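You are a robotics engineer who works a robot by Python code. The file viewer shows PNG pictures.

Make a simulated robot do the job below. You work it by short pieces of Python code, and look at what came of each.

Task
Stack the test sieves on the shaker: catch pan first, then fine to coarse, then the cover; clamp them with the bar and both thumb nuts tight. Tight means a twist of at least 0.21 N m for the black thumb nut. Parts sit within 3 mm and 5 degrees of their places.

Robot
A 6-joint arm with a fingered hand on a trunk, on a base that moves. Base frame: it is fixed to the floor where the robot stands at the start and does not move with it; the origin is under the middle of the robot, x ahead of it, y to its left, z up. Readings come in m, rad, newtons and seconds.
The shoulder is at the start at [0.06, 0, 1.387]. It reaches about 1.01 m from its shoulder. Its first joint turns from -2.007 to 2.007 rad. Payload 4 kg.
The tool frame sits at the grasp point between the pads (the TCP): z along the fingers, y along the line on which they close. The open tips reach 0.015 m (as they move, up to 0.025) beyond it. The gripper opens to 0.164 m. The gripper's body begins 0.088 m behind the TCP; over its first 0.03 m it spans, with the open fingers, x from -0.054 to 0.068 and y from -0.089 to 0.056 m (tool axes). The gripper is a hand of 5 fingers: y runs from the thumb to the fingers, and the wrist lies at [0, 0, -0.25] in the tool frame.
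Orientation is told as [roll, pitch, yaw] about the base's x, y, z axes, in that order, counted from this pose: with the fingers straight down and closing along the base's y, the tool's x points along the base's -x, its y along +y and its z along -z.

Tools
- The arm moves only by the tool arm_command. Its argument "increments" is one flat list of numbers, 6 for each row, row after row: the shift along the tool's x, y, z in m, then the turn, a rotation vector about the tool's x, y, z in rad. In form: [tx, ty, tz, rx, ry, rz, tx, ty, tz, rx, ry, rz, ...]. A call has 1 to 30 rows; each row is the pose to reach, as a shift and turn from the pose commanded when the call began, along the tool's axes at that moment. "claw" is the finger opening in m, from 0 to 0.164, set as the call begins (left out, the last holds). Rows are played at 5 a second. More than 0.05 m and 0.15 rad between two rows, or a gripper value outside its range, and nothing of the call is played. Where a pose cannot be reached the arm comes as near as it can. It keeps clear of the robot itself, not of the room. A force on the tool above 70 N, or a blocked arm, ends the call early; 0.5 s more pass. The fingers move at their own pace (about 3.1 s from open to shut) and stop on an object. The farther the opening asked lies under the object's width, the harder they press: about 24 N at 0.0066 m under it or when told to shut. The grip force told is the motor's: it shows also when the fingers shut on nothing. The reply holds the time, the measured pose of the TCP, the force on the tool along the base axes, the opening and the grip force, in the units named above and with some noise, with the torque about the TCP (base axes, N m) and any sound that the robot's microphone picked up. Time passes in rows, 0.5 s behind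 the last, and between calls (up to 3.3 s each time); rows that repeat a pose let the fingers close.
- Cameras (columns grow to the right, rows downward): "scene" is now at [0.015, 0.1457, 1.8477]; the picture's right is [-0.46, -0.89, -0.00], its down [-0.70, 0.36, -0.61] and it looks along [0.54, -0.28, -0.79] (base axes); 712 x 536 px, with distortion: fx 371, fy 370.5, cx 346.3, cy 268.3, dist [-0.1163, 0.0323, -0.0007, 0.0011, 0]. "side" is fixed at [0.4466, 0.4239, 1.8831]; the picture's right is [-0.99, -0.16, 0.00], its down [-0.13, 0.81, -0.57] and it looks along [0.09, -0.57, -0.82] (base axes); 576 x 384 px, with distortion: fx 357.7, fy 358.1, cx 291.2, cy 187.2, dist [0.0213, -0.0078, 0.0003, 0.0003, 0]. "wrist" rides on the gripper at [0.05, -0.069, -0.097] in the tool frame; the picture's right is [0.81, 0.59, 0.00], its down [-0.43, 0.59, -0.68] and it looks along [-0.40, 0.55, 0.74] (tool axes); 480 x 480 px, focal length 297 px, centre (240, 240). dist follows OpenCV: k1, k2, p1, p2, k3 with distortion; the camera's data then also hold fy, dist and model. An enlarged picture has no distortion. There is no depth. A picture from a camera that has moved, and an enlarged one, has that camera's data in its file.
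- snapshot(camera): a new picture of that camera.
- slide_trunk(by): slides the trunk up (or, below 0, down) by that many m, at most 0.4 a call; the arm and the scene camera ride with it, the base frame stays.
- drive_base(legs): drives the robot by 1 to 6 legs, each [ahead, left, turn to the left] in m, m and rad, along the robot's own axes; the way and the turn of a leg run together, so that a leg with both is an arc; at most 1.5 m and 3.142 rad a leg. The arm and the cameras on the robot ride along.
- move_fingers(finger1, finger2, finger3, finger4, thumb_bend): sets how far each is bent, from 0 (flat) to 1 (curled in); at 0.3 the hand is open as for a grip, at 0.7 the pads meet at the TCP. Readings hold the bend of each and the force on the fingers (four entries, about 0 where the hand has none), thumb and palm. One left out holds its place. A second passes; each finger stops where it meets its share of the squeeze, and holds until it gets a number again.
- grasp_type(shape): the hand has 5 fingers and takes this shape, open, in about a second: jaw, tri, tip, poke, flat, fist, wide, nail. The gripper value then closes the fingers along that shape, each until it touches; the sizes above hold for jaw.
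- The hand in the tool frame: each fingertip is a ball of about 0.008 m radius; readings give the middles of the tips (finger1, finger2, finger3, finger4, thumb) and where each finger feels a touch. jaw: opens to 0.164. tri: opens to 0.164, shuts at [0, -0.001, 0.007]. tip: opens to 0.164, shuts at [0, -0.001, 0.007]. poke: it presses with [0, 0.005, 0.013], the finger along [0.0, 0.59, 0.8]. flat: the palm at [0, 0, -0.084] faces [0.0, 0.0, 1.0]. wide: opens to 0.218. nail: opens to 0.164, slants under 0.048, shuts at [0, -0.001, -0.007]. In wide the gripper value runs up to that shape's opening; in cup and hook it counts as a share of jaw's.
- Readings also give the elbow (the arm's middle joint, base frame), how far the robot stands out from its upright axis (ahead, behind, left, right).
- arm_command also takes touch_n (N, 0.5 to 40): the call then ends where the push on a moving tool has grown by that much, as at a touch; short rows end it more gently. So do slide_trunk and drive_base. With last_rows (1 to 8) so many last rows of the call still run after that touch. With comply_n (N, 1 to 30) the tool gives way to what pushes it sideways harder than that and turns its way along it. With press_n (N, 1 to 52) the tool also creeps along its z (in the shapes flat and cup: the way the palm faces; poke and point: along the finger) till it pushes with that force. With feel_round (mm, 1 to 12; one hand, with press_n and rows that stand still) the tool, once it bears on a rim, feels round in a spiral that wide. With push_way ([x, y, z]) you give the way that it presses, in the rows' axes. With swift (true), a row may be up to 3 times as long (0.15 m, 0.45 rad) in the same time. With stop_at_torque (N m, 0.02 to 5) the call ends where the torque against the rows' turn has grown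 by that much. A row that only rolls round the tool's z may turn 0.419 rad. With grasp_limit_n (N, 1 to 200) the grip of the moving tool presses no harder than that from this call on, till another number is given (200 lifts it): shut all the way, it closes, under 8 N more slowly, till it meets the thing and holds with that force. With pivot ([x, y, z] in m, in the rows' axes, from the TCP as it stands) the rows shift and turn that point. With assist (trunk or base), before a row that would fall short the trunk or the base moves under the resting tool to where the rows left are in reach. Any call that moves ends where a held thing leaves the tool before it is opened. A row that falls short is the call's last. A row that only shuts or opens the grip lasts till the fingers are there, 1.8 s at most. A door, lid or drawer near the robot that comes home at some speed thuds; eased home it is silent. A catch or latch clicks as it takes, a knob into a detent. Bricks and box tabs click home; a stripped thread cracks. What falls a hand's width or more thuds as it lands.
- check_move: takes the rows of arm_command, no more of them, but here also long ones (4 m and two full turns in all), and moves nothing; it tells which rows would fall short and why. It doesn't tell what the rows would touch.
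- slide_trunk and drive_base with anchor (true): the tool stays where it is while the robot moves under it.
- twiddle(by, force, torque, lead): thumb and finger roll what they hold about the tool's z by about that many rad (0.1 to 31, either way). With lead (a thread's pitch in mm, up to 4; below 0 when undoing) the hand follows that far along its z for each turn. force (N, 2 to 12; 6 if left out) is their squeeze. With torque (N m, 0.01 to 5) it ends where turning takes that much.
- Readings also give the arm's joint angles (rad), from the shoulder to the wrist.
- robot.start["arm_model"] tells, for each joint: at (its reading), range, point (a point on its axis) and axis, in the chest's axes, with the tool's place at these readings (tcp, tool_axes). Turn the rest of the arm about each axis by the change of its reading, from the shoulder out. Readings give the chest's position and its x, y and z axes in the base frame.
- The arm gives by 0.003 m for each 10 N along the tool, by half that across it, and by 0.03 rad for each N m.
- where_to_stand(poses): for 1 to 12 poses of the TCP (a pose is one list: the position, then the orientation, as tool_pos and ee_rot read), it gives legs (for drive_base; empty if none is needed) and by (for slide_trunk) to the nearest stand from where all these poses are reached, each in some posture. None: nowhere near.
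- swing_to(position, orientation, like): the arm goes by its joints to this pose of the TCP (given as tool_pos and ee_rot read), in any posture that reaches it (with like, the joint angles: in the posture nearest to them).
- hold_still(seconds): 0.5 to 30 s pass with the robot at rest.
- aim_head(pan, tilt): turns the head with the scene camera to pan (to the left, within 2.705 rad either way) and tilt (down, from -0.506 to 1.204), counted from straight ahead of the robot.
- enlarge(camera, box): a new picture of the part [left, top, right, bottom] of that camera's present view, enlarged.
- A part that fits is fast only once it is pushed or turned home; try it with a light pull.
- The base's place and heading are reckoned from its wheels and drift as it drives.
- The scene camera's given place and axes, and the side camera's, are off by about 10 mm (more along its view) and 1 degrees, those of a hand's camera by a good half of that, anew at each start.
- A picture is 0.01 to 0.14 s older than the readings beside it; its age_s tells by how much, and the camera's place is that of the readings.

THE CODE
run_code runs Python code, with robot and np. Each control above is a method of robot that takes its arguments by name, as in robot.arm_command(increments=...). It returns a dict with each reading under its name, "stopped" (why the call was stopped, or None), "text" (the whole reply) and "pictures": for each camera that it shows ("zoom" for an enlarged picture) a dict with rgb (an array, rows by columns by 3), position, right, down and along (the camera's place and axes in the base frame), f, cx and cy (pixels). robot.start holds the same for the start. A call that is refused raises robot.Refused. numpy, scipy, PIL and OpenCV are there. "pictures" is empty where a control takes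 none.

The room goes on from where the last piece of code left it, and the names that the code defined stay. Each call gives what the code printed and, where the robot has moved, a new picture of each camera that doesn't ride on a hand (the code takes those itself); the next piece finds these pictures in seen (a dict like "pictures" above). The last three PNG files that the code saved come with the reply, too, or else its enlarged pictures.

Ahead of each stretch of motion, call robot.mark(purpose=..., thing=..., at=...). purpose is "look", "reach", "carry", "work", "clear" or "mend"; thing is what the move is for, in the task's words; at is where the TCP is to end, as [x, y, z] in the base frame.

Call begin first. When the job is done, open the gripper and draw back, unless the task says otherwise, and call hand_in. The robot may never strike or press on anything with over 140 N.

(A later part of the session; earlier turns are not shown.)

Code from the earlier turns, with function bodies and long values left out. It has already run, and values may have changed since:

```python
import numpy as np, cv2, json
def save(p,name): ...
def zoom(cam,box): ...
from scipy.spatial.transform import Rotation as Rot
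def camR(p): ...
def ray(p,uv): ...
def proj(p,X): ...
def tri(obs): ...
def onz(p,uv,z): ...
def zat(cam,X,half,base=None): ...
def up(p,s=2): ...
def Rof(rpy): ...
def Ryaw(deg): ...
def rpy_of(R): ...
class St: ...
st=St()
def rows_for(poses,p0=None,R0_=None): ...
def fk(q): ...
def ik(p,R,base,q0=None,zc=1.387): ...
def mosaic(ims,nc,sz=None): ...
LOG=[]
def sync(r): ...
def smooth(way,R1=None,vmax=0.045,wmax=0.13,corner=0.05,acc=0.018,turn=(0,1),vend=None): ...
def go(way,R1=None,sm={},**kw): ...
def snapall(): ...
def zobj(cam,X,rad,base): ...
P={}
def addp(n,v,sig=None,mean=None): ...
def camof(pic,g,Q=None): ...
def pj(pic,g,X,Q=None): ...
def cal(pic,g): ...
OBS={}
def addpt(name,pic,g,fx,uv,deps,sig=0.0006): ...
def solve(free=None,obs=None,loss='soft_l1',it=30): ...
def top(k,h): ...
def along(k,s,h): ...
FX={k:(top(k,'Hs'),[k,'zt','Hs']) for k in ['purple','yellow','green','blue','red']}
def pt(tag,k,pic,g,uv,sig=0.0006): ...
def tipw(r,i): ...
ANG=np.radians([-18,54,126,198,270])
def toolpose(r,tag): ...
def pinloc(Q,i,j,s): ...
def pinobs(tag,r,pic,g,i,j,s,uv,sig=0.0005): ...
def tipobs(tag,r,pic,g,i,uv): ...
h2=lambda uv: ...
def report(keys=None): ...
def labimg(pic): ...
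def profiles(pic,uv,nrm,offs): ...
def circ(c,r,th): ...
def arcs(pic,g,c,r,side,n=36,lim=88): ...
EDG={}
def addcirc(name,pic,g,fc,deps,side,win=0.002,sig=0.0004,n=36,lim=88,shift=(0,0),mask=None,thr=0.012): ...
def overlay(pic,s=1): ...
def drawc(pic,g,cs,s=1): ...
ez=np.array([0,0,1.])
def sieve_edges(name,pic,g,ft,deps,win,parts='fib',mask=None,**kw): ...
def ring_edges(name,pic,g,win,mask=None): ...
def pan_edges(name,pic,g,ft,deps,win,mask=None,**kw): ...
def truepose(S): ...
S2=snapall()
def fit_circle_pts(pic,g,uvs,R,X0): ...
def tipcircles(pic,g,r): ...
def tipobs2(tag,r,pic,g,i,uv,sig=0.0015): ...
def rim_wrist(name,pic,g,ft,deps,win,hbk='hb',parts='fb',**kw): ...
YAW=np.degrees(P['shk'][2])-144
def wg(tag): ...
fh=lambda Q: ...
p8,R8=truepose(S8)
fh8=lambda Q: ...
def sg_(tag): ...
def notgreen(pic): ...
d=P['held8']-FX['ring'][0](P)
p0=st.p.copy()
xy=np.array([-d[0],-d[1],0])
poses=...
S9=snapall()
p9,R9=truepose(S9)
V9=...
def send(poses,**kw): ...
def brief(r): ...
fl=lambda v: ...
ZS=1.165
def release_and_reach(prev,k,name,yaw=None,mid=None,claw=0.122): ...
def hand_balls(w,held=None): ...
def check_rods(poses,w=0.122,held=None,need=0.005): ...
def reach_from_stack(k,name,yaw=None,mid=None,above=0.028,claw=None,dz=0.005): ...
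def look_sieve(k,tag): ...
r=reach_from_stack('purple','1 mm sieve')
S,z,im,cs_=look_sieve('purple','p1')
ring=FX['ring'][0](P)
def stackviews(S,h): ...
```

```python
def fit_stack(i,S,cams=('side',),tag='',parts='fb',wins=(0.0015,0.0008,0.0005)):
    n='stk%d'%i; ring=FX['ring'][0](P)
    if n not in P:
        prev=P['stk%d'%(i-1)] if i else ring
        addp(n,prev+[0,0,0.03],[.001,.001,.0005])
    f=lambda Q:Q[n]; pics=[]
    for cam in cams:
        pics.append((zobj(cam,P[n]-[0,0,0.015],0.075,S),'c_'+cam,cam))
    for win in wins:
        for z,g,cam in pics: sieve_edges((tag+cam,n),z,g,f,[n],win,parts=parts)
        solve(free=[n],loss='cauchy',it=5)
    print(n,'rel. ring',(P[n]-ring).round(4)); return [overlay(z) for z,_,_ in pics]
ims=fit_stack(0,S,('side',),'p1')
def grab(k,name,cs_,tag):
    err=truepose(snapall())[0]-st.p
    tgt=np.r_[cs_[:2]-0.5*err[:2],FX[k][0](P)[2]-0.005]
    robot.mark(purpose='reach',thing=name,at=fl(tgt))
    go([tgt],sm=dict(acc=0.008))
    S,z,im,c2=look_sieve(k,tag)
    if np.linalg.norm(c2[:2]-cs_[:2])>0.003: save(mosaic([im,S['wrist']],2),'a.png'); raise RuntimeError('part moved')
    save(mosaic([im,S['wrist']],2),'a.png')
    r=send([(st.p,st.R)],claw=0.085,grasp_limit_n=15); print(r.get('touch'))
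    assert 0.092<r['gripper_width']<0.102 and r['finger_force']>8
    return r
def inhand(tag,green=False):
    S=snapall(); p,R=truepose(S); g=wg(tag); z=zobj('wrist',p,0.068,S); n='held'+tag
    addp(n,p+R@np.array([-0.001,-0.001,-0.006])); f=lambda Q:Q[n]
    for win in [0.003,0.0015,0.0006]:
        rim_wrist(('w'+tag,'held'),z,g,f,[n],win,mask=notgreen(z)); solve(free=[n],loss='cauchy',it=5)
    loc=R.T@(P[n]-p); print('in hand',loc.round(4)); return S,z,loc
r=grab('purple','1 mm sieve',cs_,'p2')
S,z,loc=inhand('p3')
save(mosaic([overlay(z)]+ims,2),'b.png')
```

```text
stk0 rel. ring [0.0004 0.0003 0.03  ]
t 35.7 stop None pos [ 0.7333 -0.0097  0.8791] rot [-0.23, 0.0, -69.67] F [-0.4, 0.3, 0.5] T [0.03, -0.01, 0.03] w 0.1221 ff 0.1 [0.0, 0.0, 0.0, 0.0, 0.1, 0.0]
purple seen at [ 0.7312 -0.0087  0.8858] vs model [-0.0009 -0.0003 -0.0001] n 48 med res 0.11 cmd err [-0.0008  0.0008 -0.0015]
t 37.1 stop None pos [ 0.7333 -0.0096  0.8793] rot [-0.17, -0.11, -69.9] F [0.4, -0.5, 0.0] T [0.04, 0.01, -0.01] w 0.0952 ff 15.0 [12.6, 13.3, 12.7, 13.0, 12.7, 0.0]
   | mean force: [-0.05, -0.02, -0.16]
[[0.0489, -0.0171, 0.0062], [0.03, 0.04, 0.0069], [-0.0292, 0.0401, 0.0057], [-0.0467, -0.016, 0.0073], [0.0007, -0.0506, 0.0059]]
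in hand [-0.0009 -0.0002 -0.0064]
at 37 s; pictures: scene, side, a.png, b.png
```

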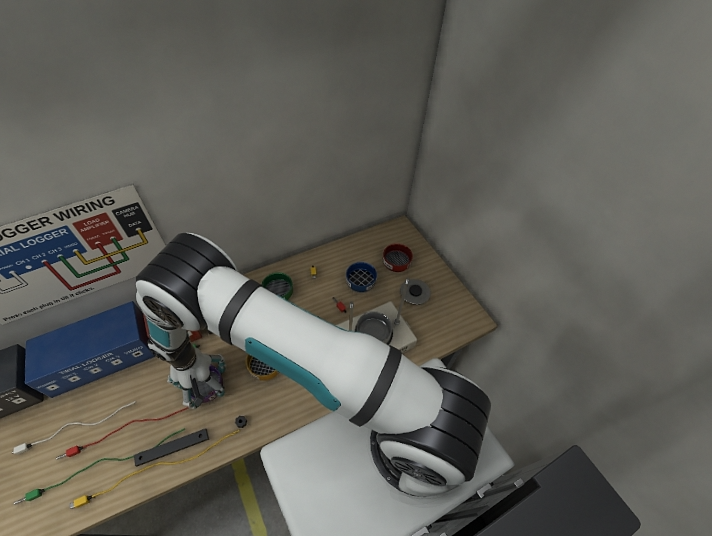

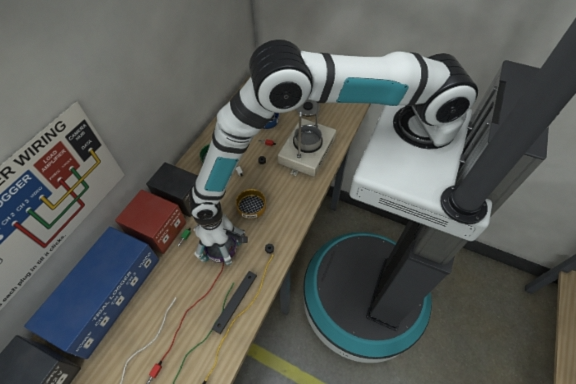

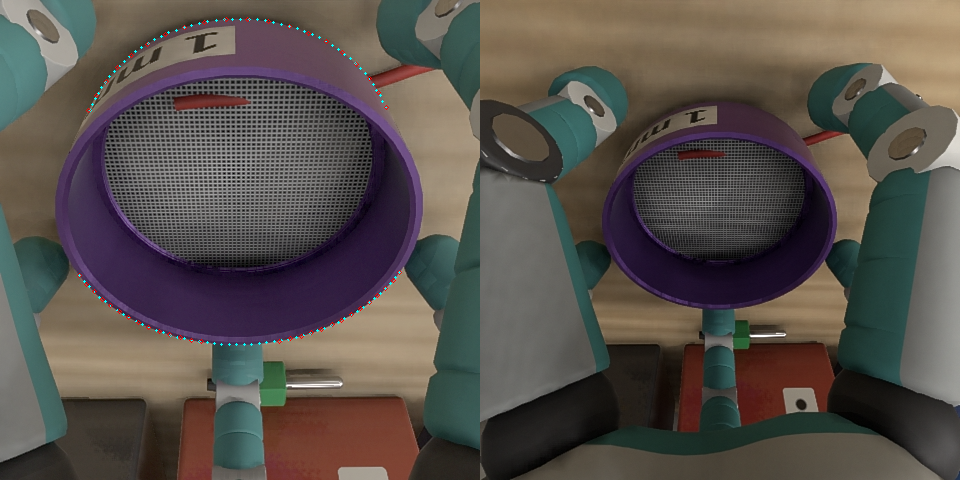

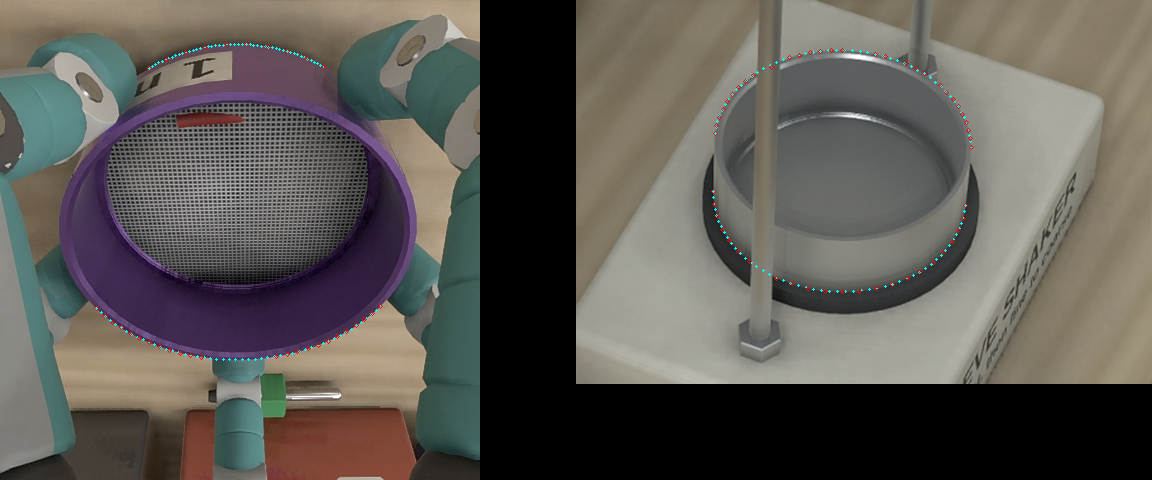

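```python
ARM=np.array([-0.0010,-0.0010,-0.0005])
def carry(i,name,loc,lift=0.14):
    Rg=Ryaw(YAW); base=P['stk%d'%(i-1)]; tgt=base+[0,0,0.0425]-Rg@loc-ARM
    dirn=st.p[:2]-tgt[:2]; dist=np.linalg.norm(dirn); dirn/=dist
    over=np.r_[tgt[:2],1.225]
    if dist>0.4: way=[st.p+[0,0,lift],np.r_[tgt[:2]+dirn*0.2,1.2],over,tgt]; cr=[0.08,0.09,0.055]
    else: way=[np.r_[st.p[:2],1.205],over,tgt]; cr=[0.1,0.055]
    poses=smooth(way,Rg,corner=cr,turn=(0.1,0.6),vmax=0.044,vend=0.5)
    check_rods(poses,0.1,'sieve')
    robot.mark(purpose='carry',thing=name,at=fl(tgt-[0,0,0.0125]))
    return send(poses)
def hover(i,tag,loc,green=False,prevgreen=False):
    S=snapall(); p,R=truepose(S); g=wg(tag); gs=sg_(tag); n='held'+tag; b='stk%d'%(i-1)
    addp(n,p+R@loc); f=lambda Q:Q[n]; fb=lambda Q:Q[b]
    pw=zobj('wrist',p-[0,0,0.012],0.072,S); ps=zobj('scene',p-[0,0,.03],0.08,S); pd=zobj('side',p-[0,0,.03],0.075,S)
    mw,ms,md=notgreen(pw),notgreen(ps),notgreen(pd)
    low=lambda ff:(lambda Q:(ff(Q)-ez*Q['hb'],Q['Ro'][0]))
    for it,win in enumerate([0.002,0.001,0.0005]):
        rim_wrist(('w'+tag,'held'),pw,g,f,[n],win,mask=mw)
        addcirc((('w'+tag,b),'b'),pw,g,low(fb),[b,'Ro','hb'],'near',win,n=20,lim=36,sig=0.0003,mask=mw)
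        addcirc((('s'+tag,b),'b'),ps,gs,low(fb),[b,'Ro','hb'],'near',min(win,.001),n=30,lim=75,mask=ms)
        addcirc((('s'+tag,'held'),'b'),ps,gs,low(f),[n,'Ro','hb'],'near',win,n=30,lim=75,mask=ms)
        addcirc((('d'+tag,'held'),'b'),pd,'c_side',low(f),[n,'Ro','hb'],'near',win,n=12,lim=25,mask=md)
        addcirc((('d'+tag,b),'b'),pd,'c_side',low(fb),[b,'Ro','hb'],'near',min(win,.001),n=24,lim=70,mask=md)
        s=solve(free=[n,g[0],gs[0],b],loss='cauchy',it=6)
    d=P[n]-P[b]; print('offset',d.round(4),'sig',s[n].round(4),'ew',P[g[0]].round(4),'loc now',(R.T@(P[n]-p)).round(4),'arm',(P[n]-R@loc-st.p).round(4),'base-ring',(P[b]-FX['ring'][0](P)).round(4))
    save(mosaic([overlay(v) for v in [ps,pd,pw]]+[S['wrist']],2),'a.png')
    return d
r=carry(1,'1 mm sieve',loc)
d=hover(1,'p4',loc)
```

```text
rows 24 rod clearance [1.e-02 2.e+01]
t 42.8 stop None pos [ 0.5218 -0.4521  0.973 ] rot [-0.06, -0.11, -69.9] F [-0.2, 0.5, -0.3] T [-0.03, 0.0, 0.04] w 0.0949 ff 14.7 [12.7, 14.2, 13.8, 13.4, 12.5, 0.1]
offset [0.0002 0.0012 0.0427] sig [0.0001 0.0003 0.0004] ew [-0.0001 -0.0011 -0.0004  0.0003 -0.      0.    ] loc now [-0.0004 -0.0009 -0.0062] arm [-0.0007  0.0003 -0.0001] base-ring [0.0005 0.0004 0.0302]
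at 43 s; pictures: scene, side, a.png
```

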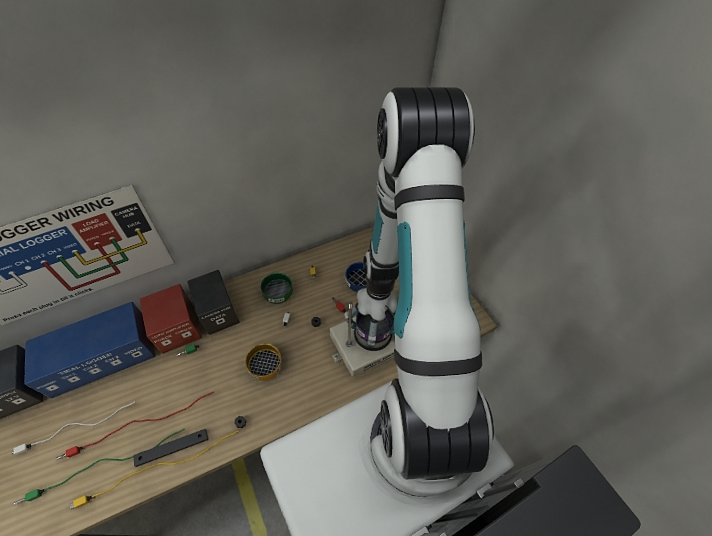

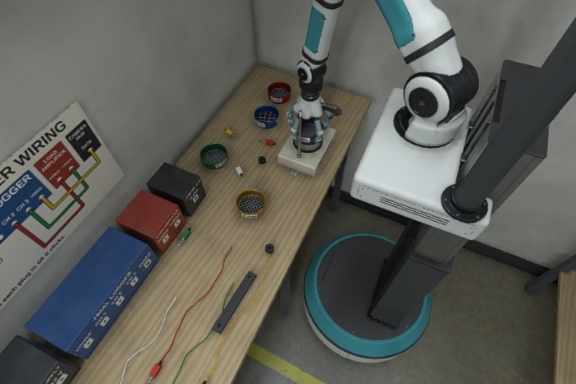

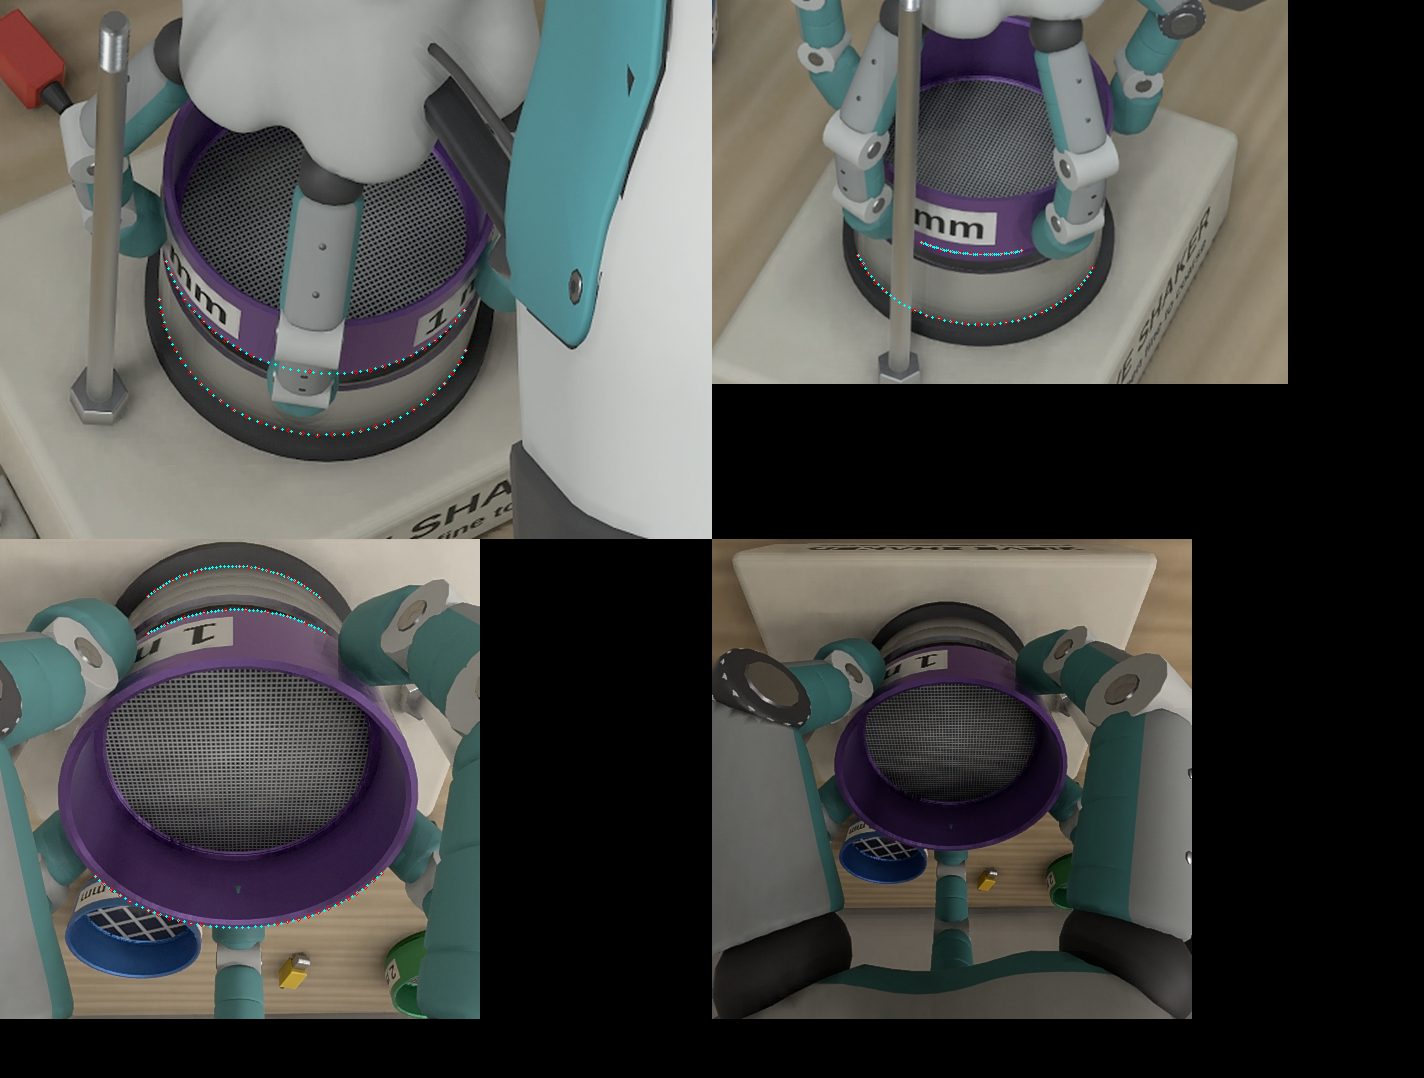

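```python
def seat(i,d,name,rest=0.030):
    b=P['stk%d'%(i-1)]-FX['ring'][0](P); want=-np.clip(0.5*b[:2],-0.0003,0.0003)
    p0=st.p.copy(); xy=np.r_[want-d[:2],0]; D=d[2]-rest; pa=truepose(snapall())[0]
    poses=[(p0+xy*f+[0,0,-z],st.R) for f,z in [(0.8,0.0015),(1,0.004),(1,0.5*(0.004+D-0.002)),(1,D-0.002),(1,D),(1,D+0.0015),(1,D+0.003),(1,D+0.0045)]]
    r=send(poses,touch_n=5); S=snapall(); pb=truepose(S)[0]
    print('sank',round(pa[2]-pb[2],4),'of',round(D,4),'xy',(pb-pa)[:2].round(4),'asked',xy[:2].round(4))
    p=pb; save(mosaic([zobj('scene',p-[0,0,.03],0.08,S),zobj('side',p-[0,0,.03],0.075,S),zobj('wrist',p-[0,0,0.012],0.072,S)],2),'a.png')
    return abs(pa[2]-pb[2]-D)<0.002
ok=seat(1,d,'1 mm sieve'); print(ok)
S=snapall(); zg1=zobj('scene',[0.87,-0.27,0.88],0.16,S); zg2=zobj('side',[0.87,-0.27,0.88],0.16,S)
save(mosaic([zg1,zg2],2),'b.png')
```

```text
t 45.0 stop stopped in row 8: the force on the tool changed by as much as was asked; the commanded pose now lies on the row's line, as far along as the tool got pos [ 0.5215 -0.4546  0.9606] rot [-0.06, -0.11, -69.9] F [1.1, 0.3, -0.2] T [0.01, 0.0, -0.01] w 0.0949 ff 14.5 [13.5, 14.5, 13.9, 12.8, 12.5, 0.0]
sank 0.013 of 0.0127 xy [-0.0012 -0.0017] asked [-0.0005 -0.0014]
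True
at 45 s; pictures: scene, side, a.png, b.png
```

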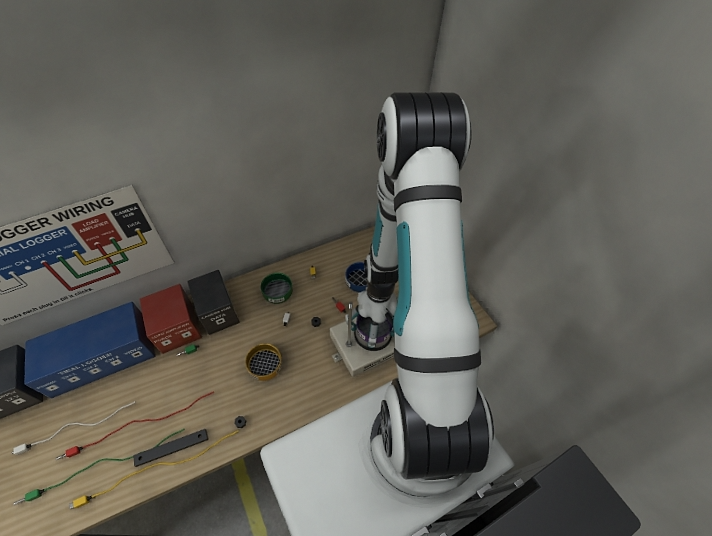

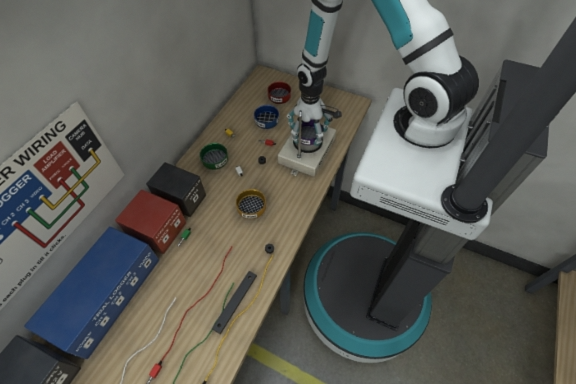

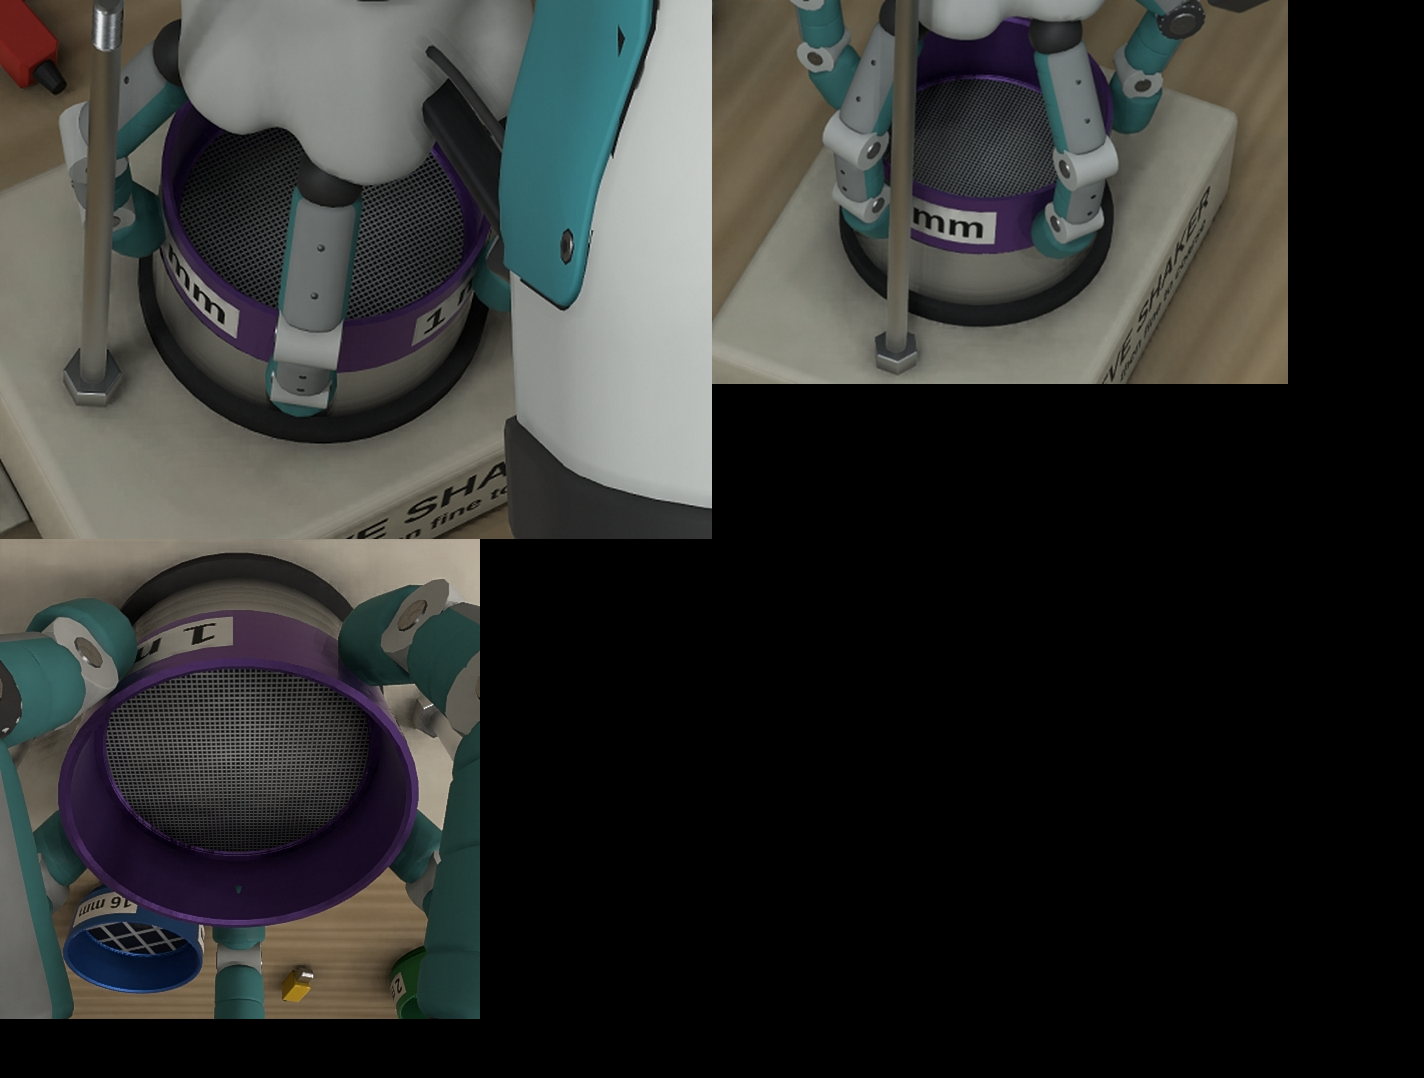

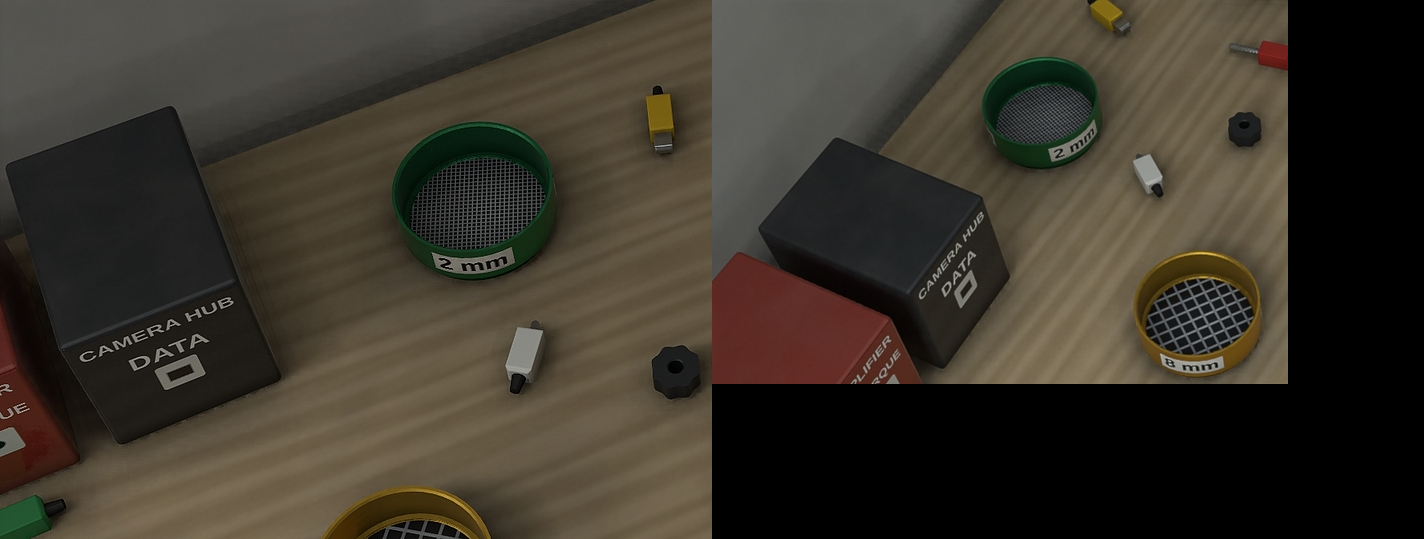

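```python
cz=cal(zg1,'c_scene'); cd=cal(zg2,'c_side'); gcen=FX['green'][0](P)
n_=np.array([np.sin(P['shk'][2]),-np.cos(P['shk'][2]),0]); t_=np.array([np.cos(P['shk'][2]),np.sin(P['shk'][2]),0])
for uv in [(220,163),(640,3)]:
    X=onz(cz,uv,0.85); print('back edge',X.round(3),((X-gcen)@n_).round(3))
for a,b in [((174,108),(836-712,139)),((237,284),(981-712,198))]:
    X,e=tri([(cz,a),(cd,b)]); print('box',X.round(3),((X-gcen)@n_).round(3),((X-gcen)@t_).round(3),e)
cs0=cal(S2['scene'],'c_scene'); rc=FX['red'][0](P)
for uv in [(405,214),(497,326)]:
    X=onz(cs0,uv,0.85); print('right edge',X.round(3),((X-rc)@n_).round(3),((X-rc)@t_).round(3))
for k in ['blue','cover']: print(k,(FX[k if k!='cover' else 'knob'][0](P)-rc).round(3))
```

```text
back edge [ 1.003 -0.254  0.85 ] 0.116
back edge [ 0.925 -0.545  0.85 ] 0.12
box [ 0.973 -0.234  0.957] 0.081 0.148 [0.00025955856240045873, 0.0002595585624004658]
box [ 0.841 -0.195  0.96 ] -0.057 0.15 [0.000922954973693968, 0.0009229549736939369]
right edge [ 0.817 -0.935  0.85 ] 0.186 -0.154
right edge [ 0.289 -0.778  0.85 ] -0.365 -0.147
blue [0.025 0.151 0.   ]
cover [-0.13   0.056 -0.017]
at 45 s; pictures: none, as the robot has not moved
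```

```python
def release(name,claw=0.122):
    robot.mark(purpose='clear',thing=name,at=fl(np.r_[st.p[:2],1.17]))
    return send([(st.p,st.R)],claw=claw)
release('1 mm sieve')
r=reach_from_stack('green','2 mm sieve')
S,z,im,cs_=look_sieve('green','g1')
ims=fit_stack(1,S,('side','scene'),'g1')
save(mosaic([im,S['wrist']]+ims,2),'a.png')
```

```text
t 46.6 stop None pos [ 0.5216 -0.4545  0.9607] rot [-0.06, -0.11, -69.9] F [0.3, 1.3, 0.3] T [-0.01, 0.01, 0.01] w 0.1211 ff 0.0 [0.0, 0.0, 0.1, 0.1, 0.0, 0.1]
   | mean force: [0.06, -0.19, -0.12]
rows 20 rod clearance [0.0104 1.    ]
t 51.5 stop None pos [ 0.8535 -0.3561  0.9143] rot [-0.06, -0.06, -69.79] F [0.3, 0.0, 0.2] T [0.0, 0.0, -0.02] w 0.1213 ff 0.1 [0.0, 0.0, 0.1, 0.0, 0.0, 0.0]
green seen at [ 0.8543 -0.3551  0.8858] vs model [-0.0004 -0.0007 -0.0002] n 57 med res 0.1 cmd err [-0.0001 -0.0011 -0.0002]
stk1 rel. ring [0.0002 0.0005 0.06  ]
at 52 s; pictures: scene, side, a.png
```

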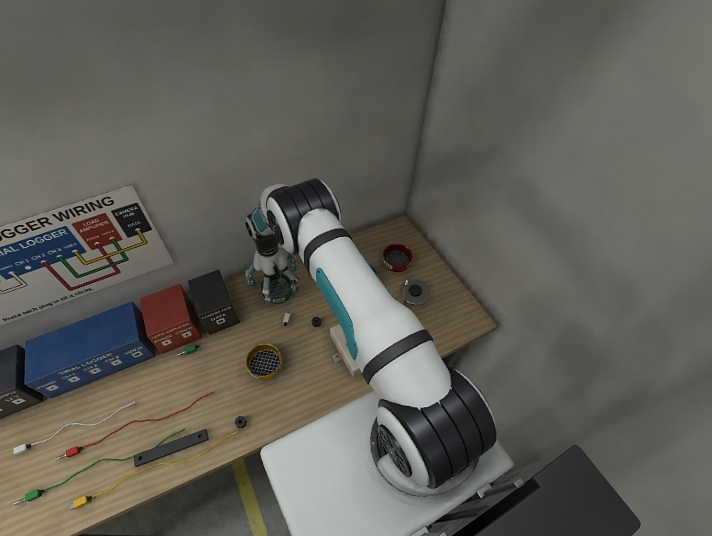

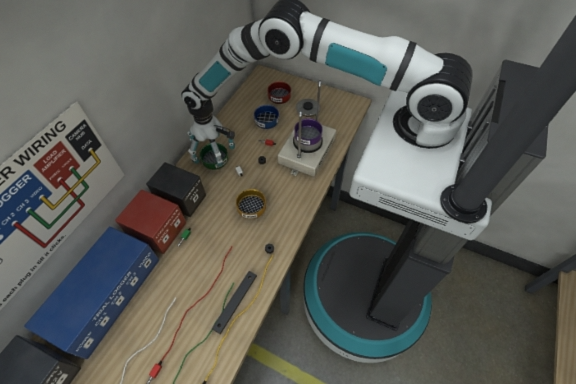

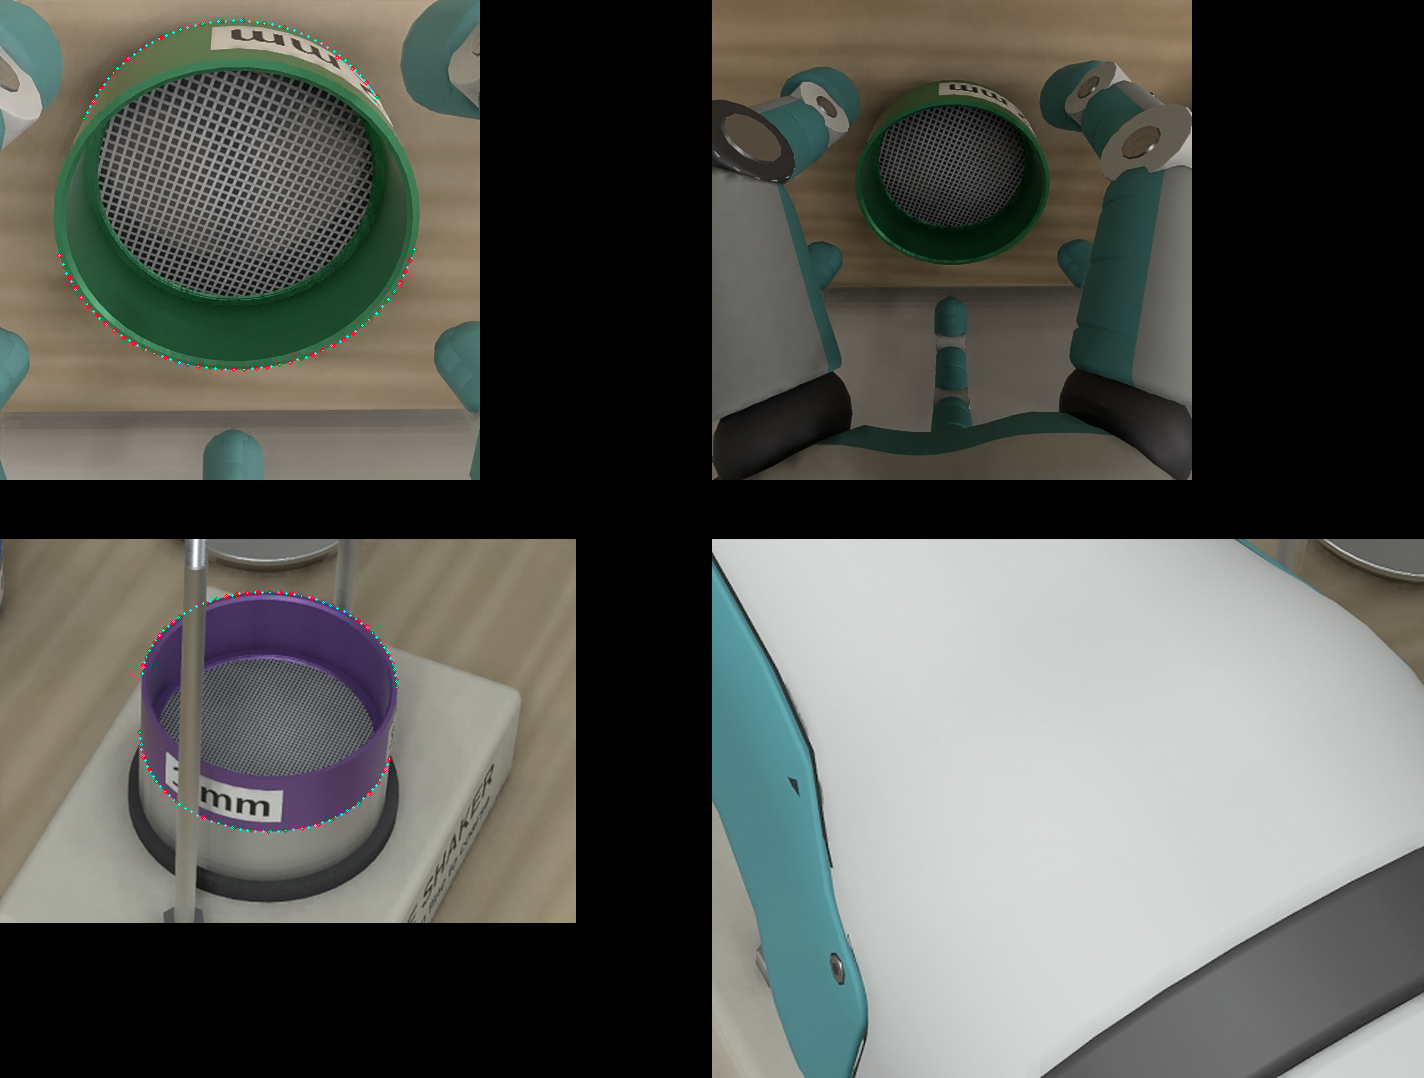

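```python
ARM=np.array([-0.0009,-0.0004,-0.0004])
r=grab('green','2 mm sieve',cs_,'g2')
S,z,loc=inhand('g3'); assert np.linalg.norm(loc[:2])<0.004 and abs(loc[2]+0.006)<0.003
r=carry(2,'2 mm sieve',loc)
d=hover(2,'g4',loc)
```

```text
t 52.7 stop None pos [ 0.8543 -0.3563  0.8806] rot [-0.23, -0.06, -69.9] F [0.0, 0.8, -0.8] T [0.01, 0.02, -0.01] w 0.1213 ff 0.1 [0.0, 0.0, 0.0, 0.1, 0.1, 0.0]
green seen at [ 0.8551 -0.3536  0.8863] vs model [0.0005 0.0008 0.0003] n 58 med res 0.14 cmd err [ 0.0002  0.0001 -0.0001]
t 54.2 stop None pos [ 0.8544 -0.3564  0.8806] rot [-0.23, -0.06, -69.9] F [0.3, -0.1, -0.3] T [-0.02, 0.04, 0.02] w 0.0951 ff 15.3 [15.5, 14.3, 14.0, 15.2, 11.2, 0.0]
   | mean force: [0.23, 0.24, -0.03]
[[0.0492, -0.0174, 0.0068], [0.0302, 0.0398, 0.0055], [-0.0291, 0.0386, 0.0062], [-0.0471, -0.0173, 0.0056], [0.001, -0.0519, 0.0056]]
in hand [-0.0018  0.0006 -0.0049]
rows 22 rod clearance [8.7e-03 1.9e+01]
t 59.7 stop None pos [ 0.52   -0.4528  1.0067] rot [-0.11, -0.06, -69.9] F [-0.1, 0.7, -1.9] T [-0.02, 0.0, 0.01] w 0.095 ff 14.6 [14.9, 14.9, 13.6, 14.6, 11.4, 0.0]
offset [0.0003 0.0006 0.0442] sig [0.0002 0.0003 0.0004] ew [-0.0008 -0.0006 -0.0007  0.0002 -0.0002  0.    ] loc now [-0.002  -0.0001 -0.005 ] arm [-0.0006  0.0004  0.0015] base-ring [0.0001 0.0007 0.0602]
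at 60 s; pictures: scene, side, a.png
```

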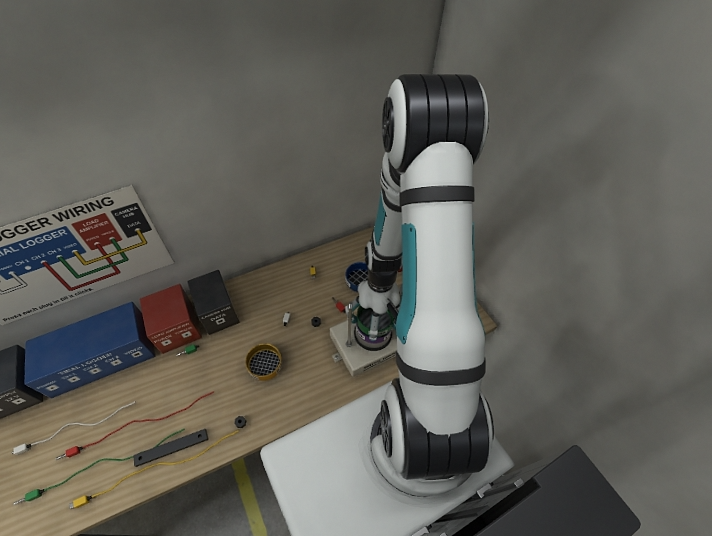

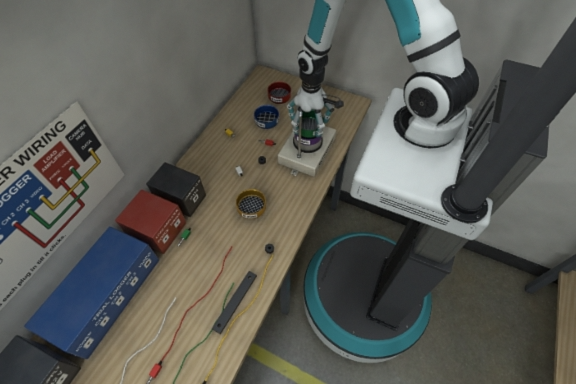

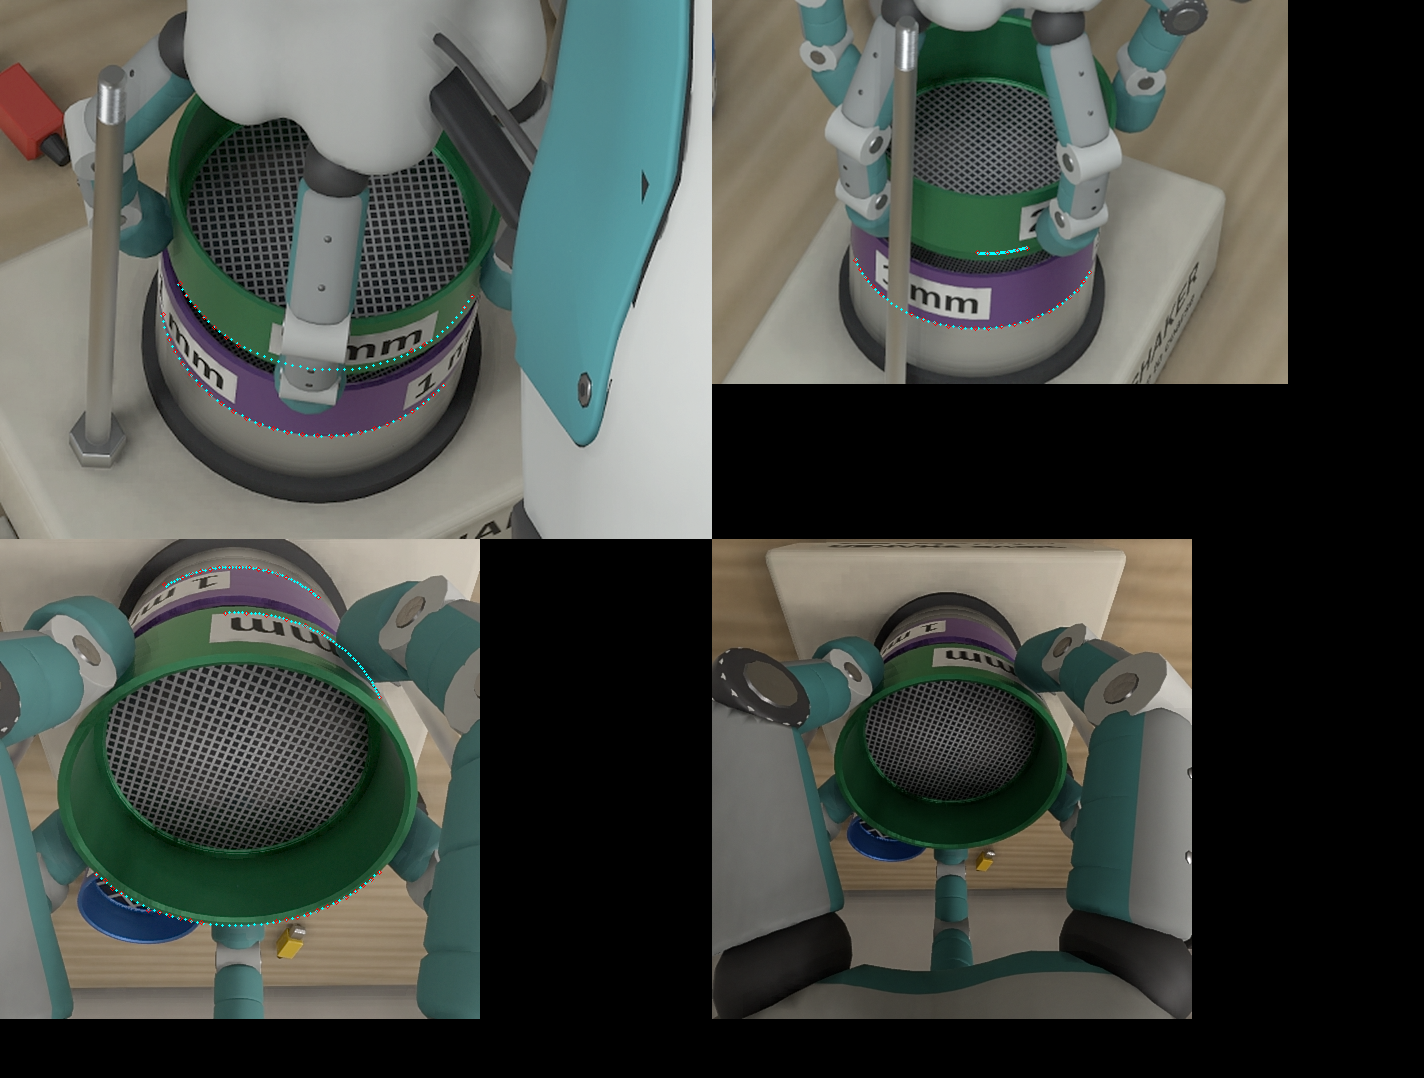

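```python
ok=seat(2,d,'2 mm sieve'); assert ok
release('2 mm sieve')
r=reach_from_stack('red','4 mm sieve')
S,z,im,cs_=look_sieve('red','r1')
ims=fit_stack(2,S,('side','scene'),'r1')
save(mosaic([im,S['wrist']]+ims,2),'b.png')
```

```text
t 61.8 stop stopped in row 8: the force on the tool changed by as much as was asked; the commanded pose now lies on the row's line, as far along as the tool got pos [ 0.5199 -0.4548  0.9915] rot [-0.17, -0.06, -69.84] F [0.7, 0.4, -0.1] T [-0.04, 0.03, -0.03] w 0.0953 ff 15.2 [14.3, 14.5, 13.9, 15.4, 11.3, 0.0]
sank 0.016 of 0.0142 xy [-0.0005 -0.0029] asked [-0.0003 -0.0009]
t 63.3 stop None pos [ 0.521  -0.4538  0.9911] rot [-0.11, -0.06, -69.96] F [0.1, -0.2, 0.0] T [0.01, 0.03, 0.01] w 0.12 ff 0.1 [0.0, 0.1, 0.0, 0.0, 0.0, 0.0]
   | mean force: [0.02, -0.09, 0.68]
rows 18 rod clearance [0.0089 1.    ]
t 68.0 stop None pos [ 0.6788 -0.7383  0.914 ] rot [-0.11, -0.06, -69.96] F [-0.9, 0.7, -0.3] T [-0.02, 0.03, 0.02] w 0.1201 ff 0.0 [0.0, 0.1, 0.1, 0.0, 0.0, 0.1]
red seen at [ 0.6805 -0.7345  0.8861] vs model [0.001  0.0018 0.0001] n 58 med res 0.12 cmd err [-0.0012 -0.0005 -0.0007]
stk2 rel. ring [-0.0016  0.0005  0.0903]
at 68 s; pictures: scene, side, a.png, b.png
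```

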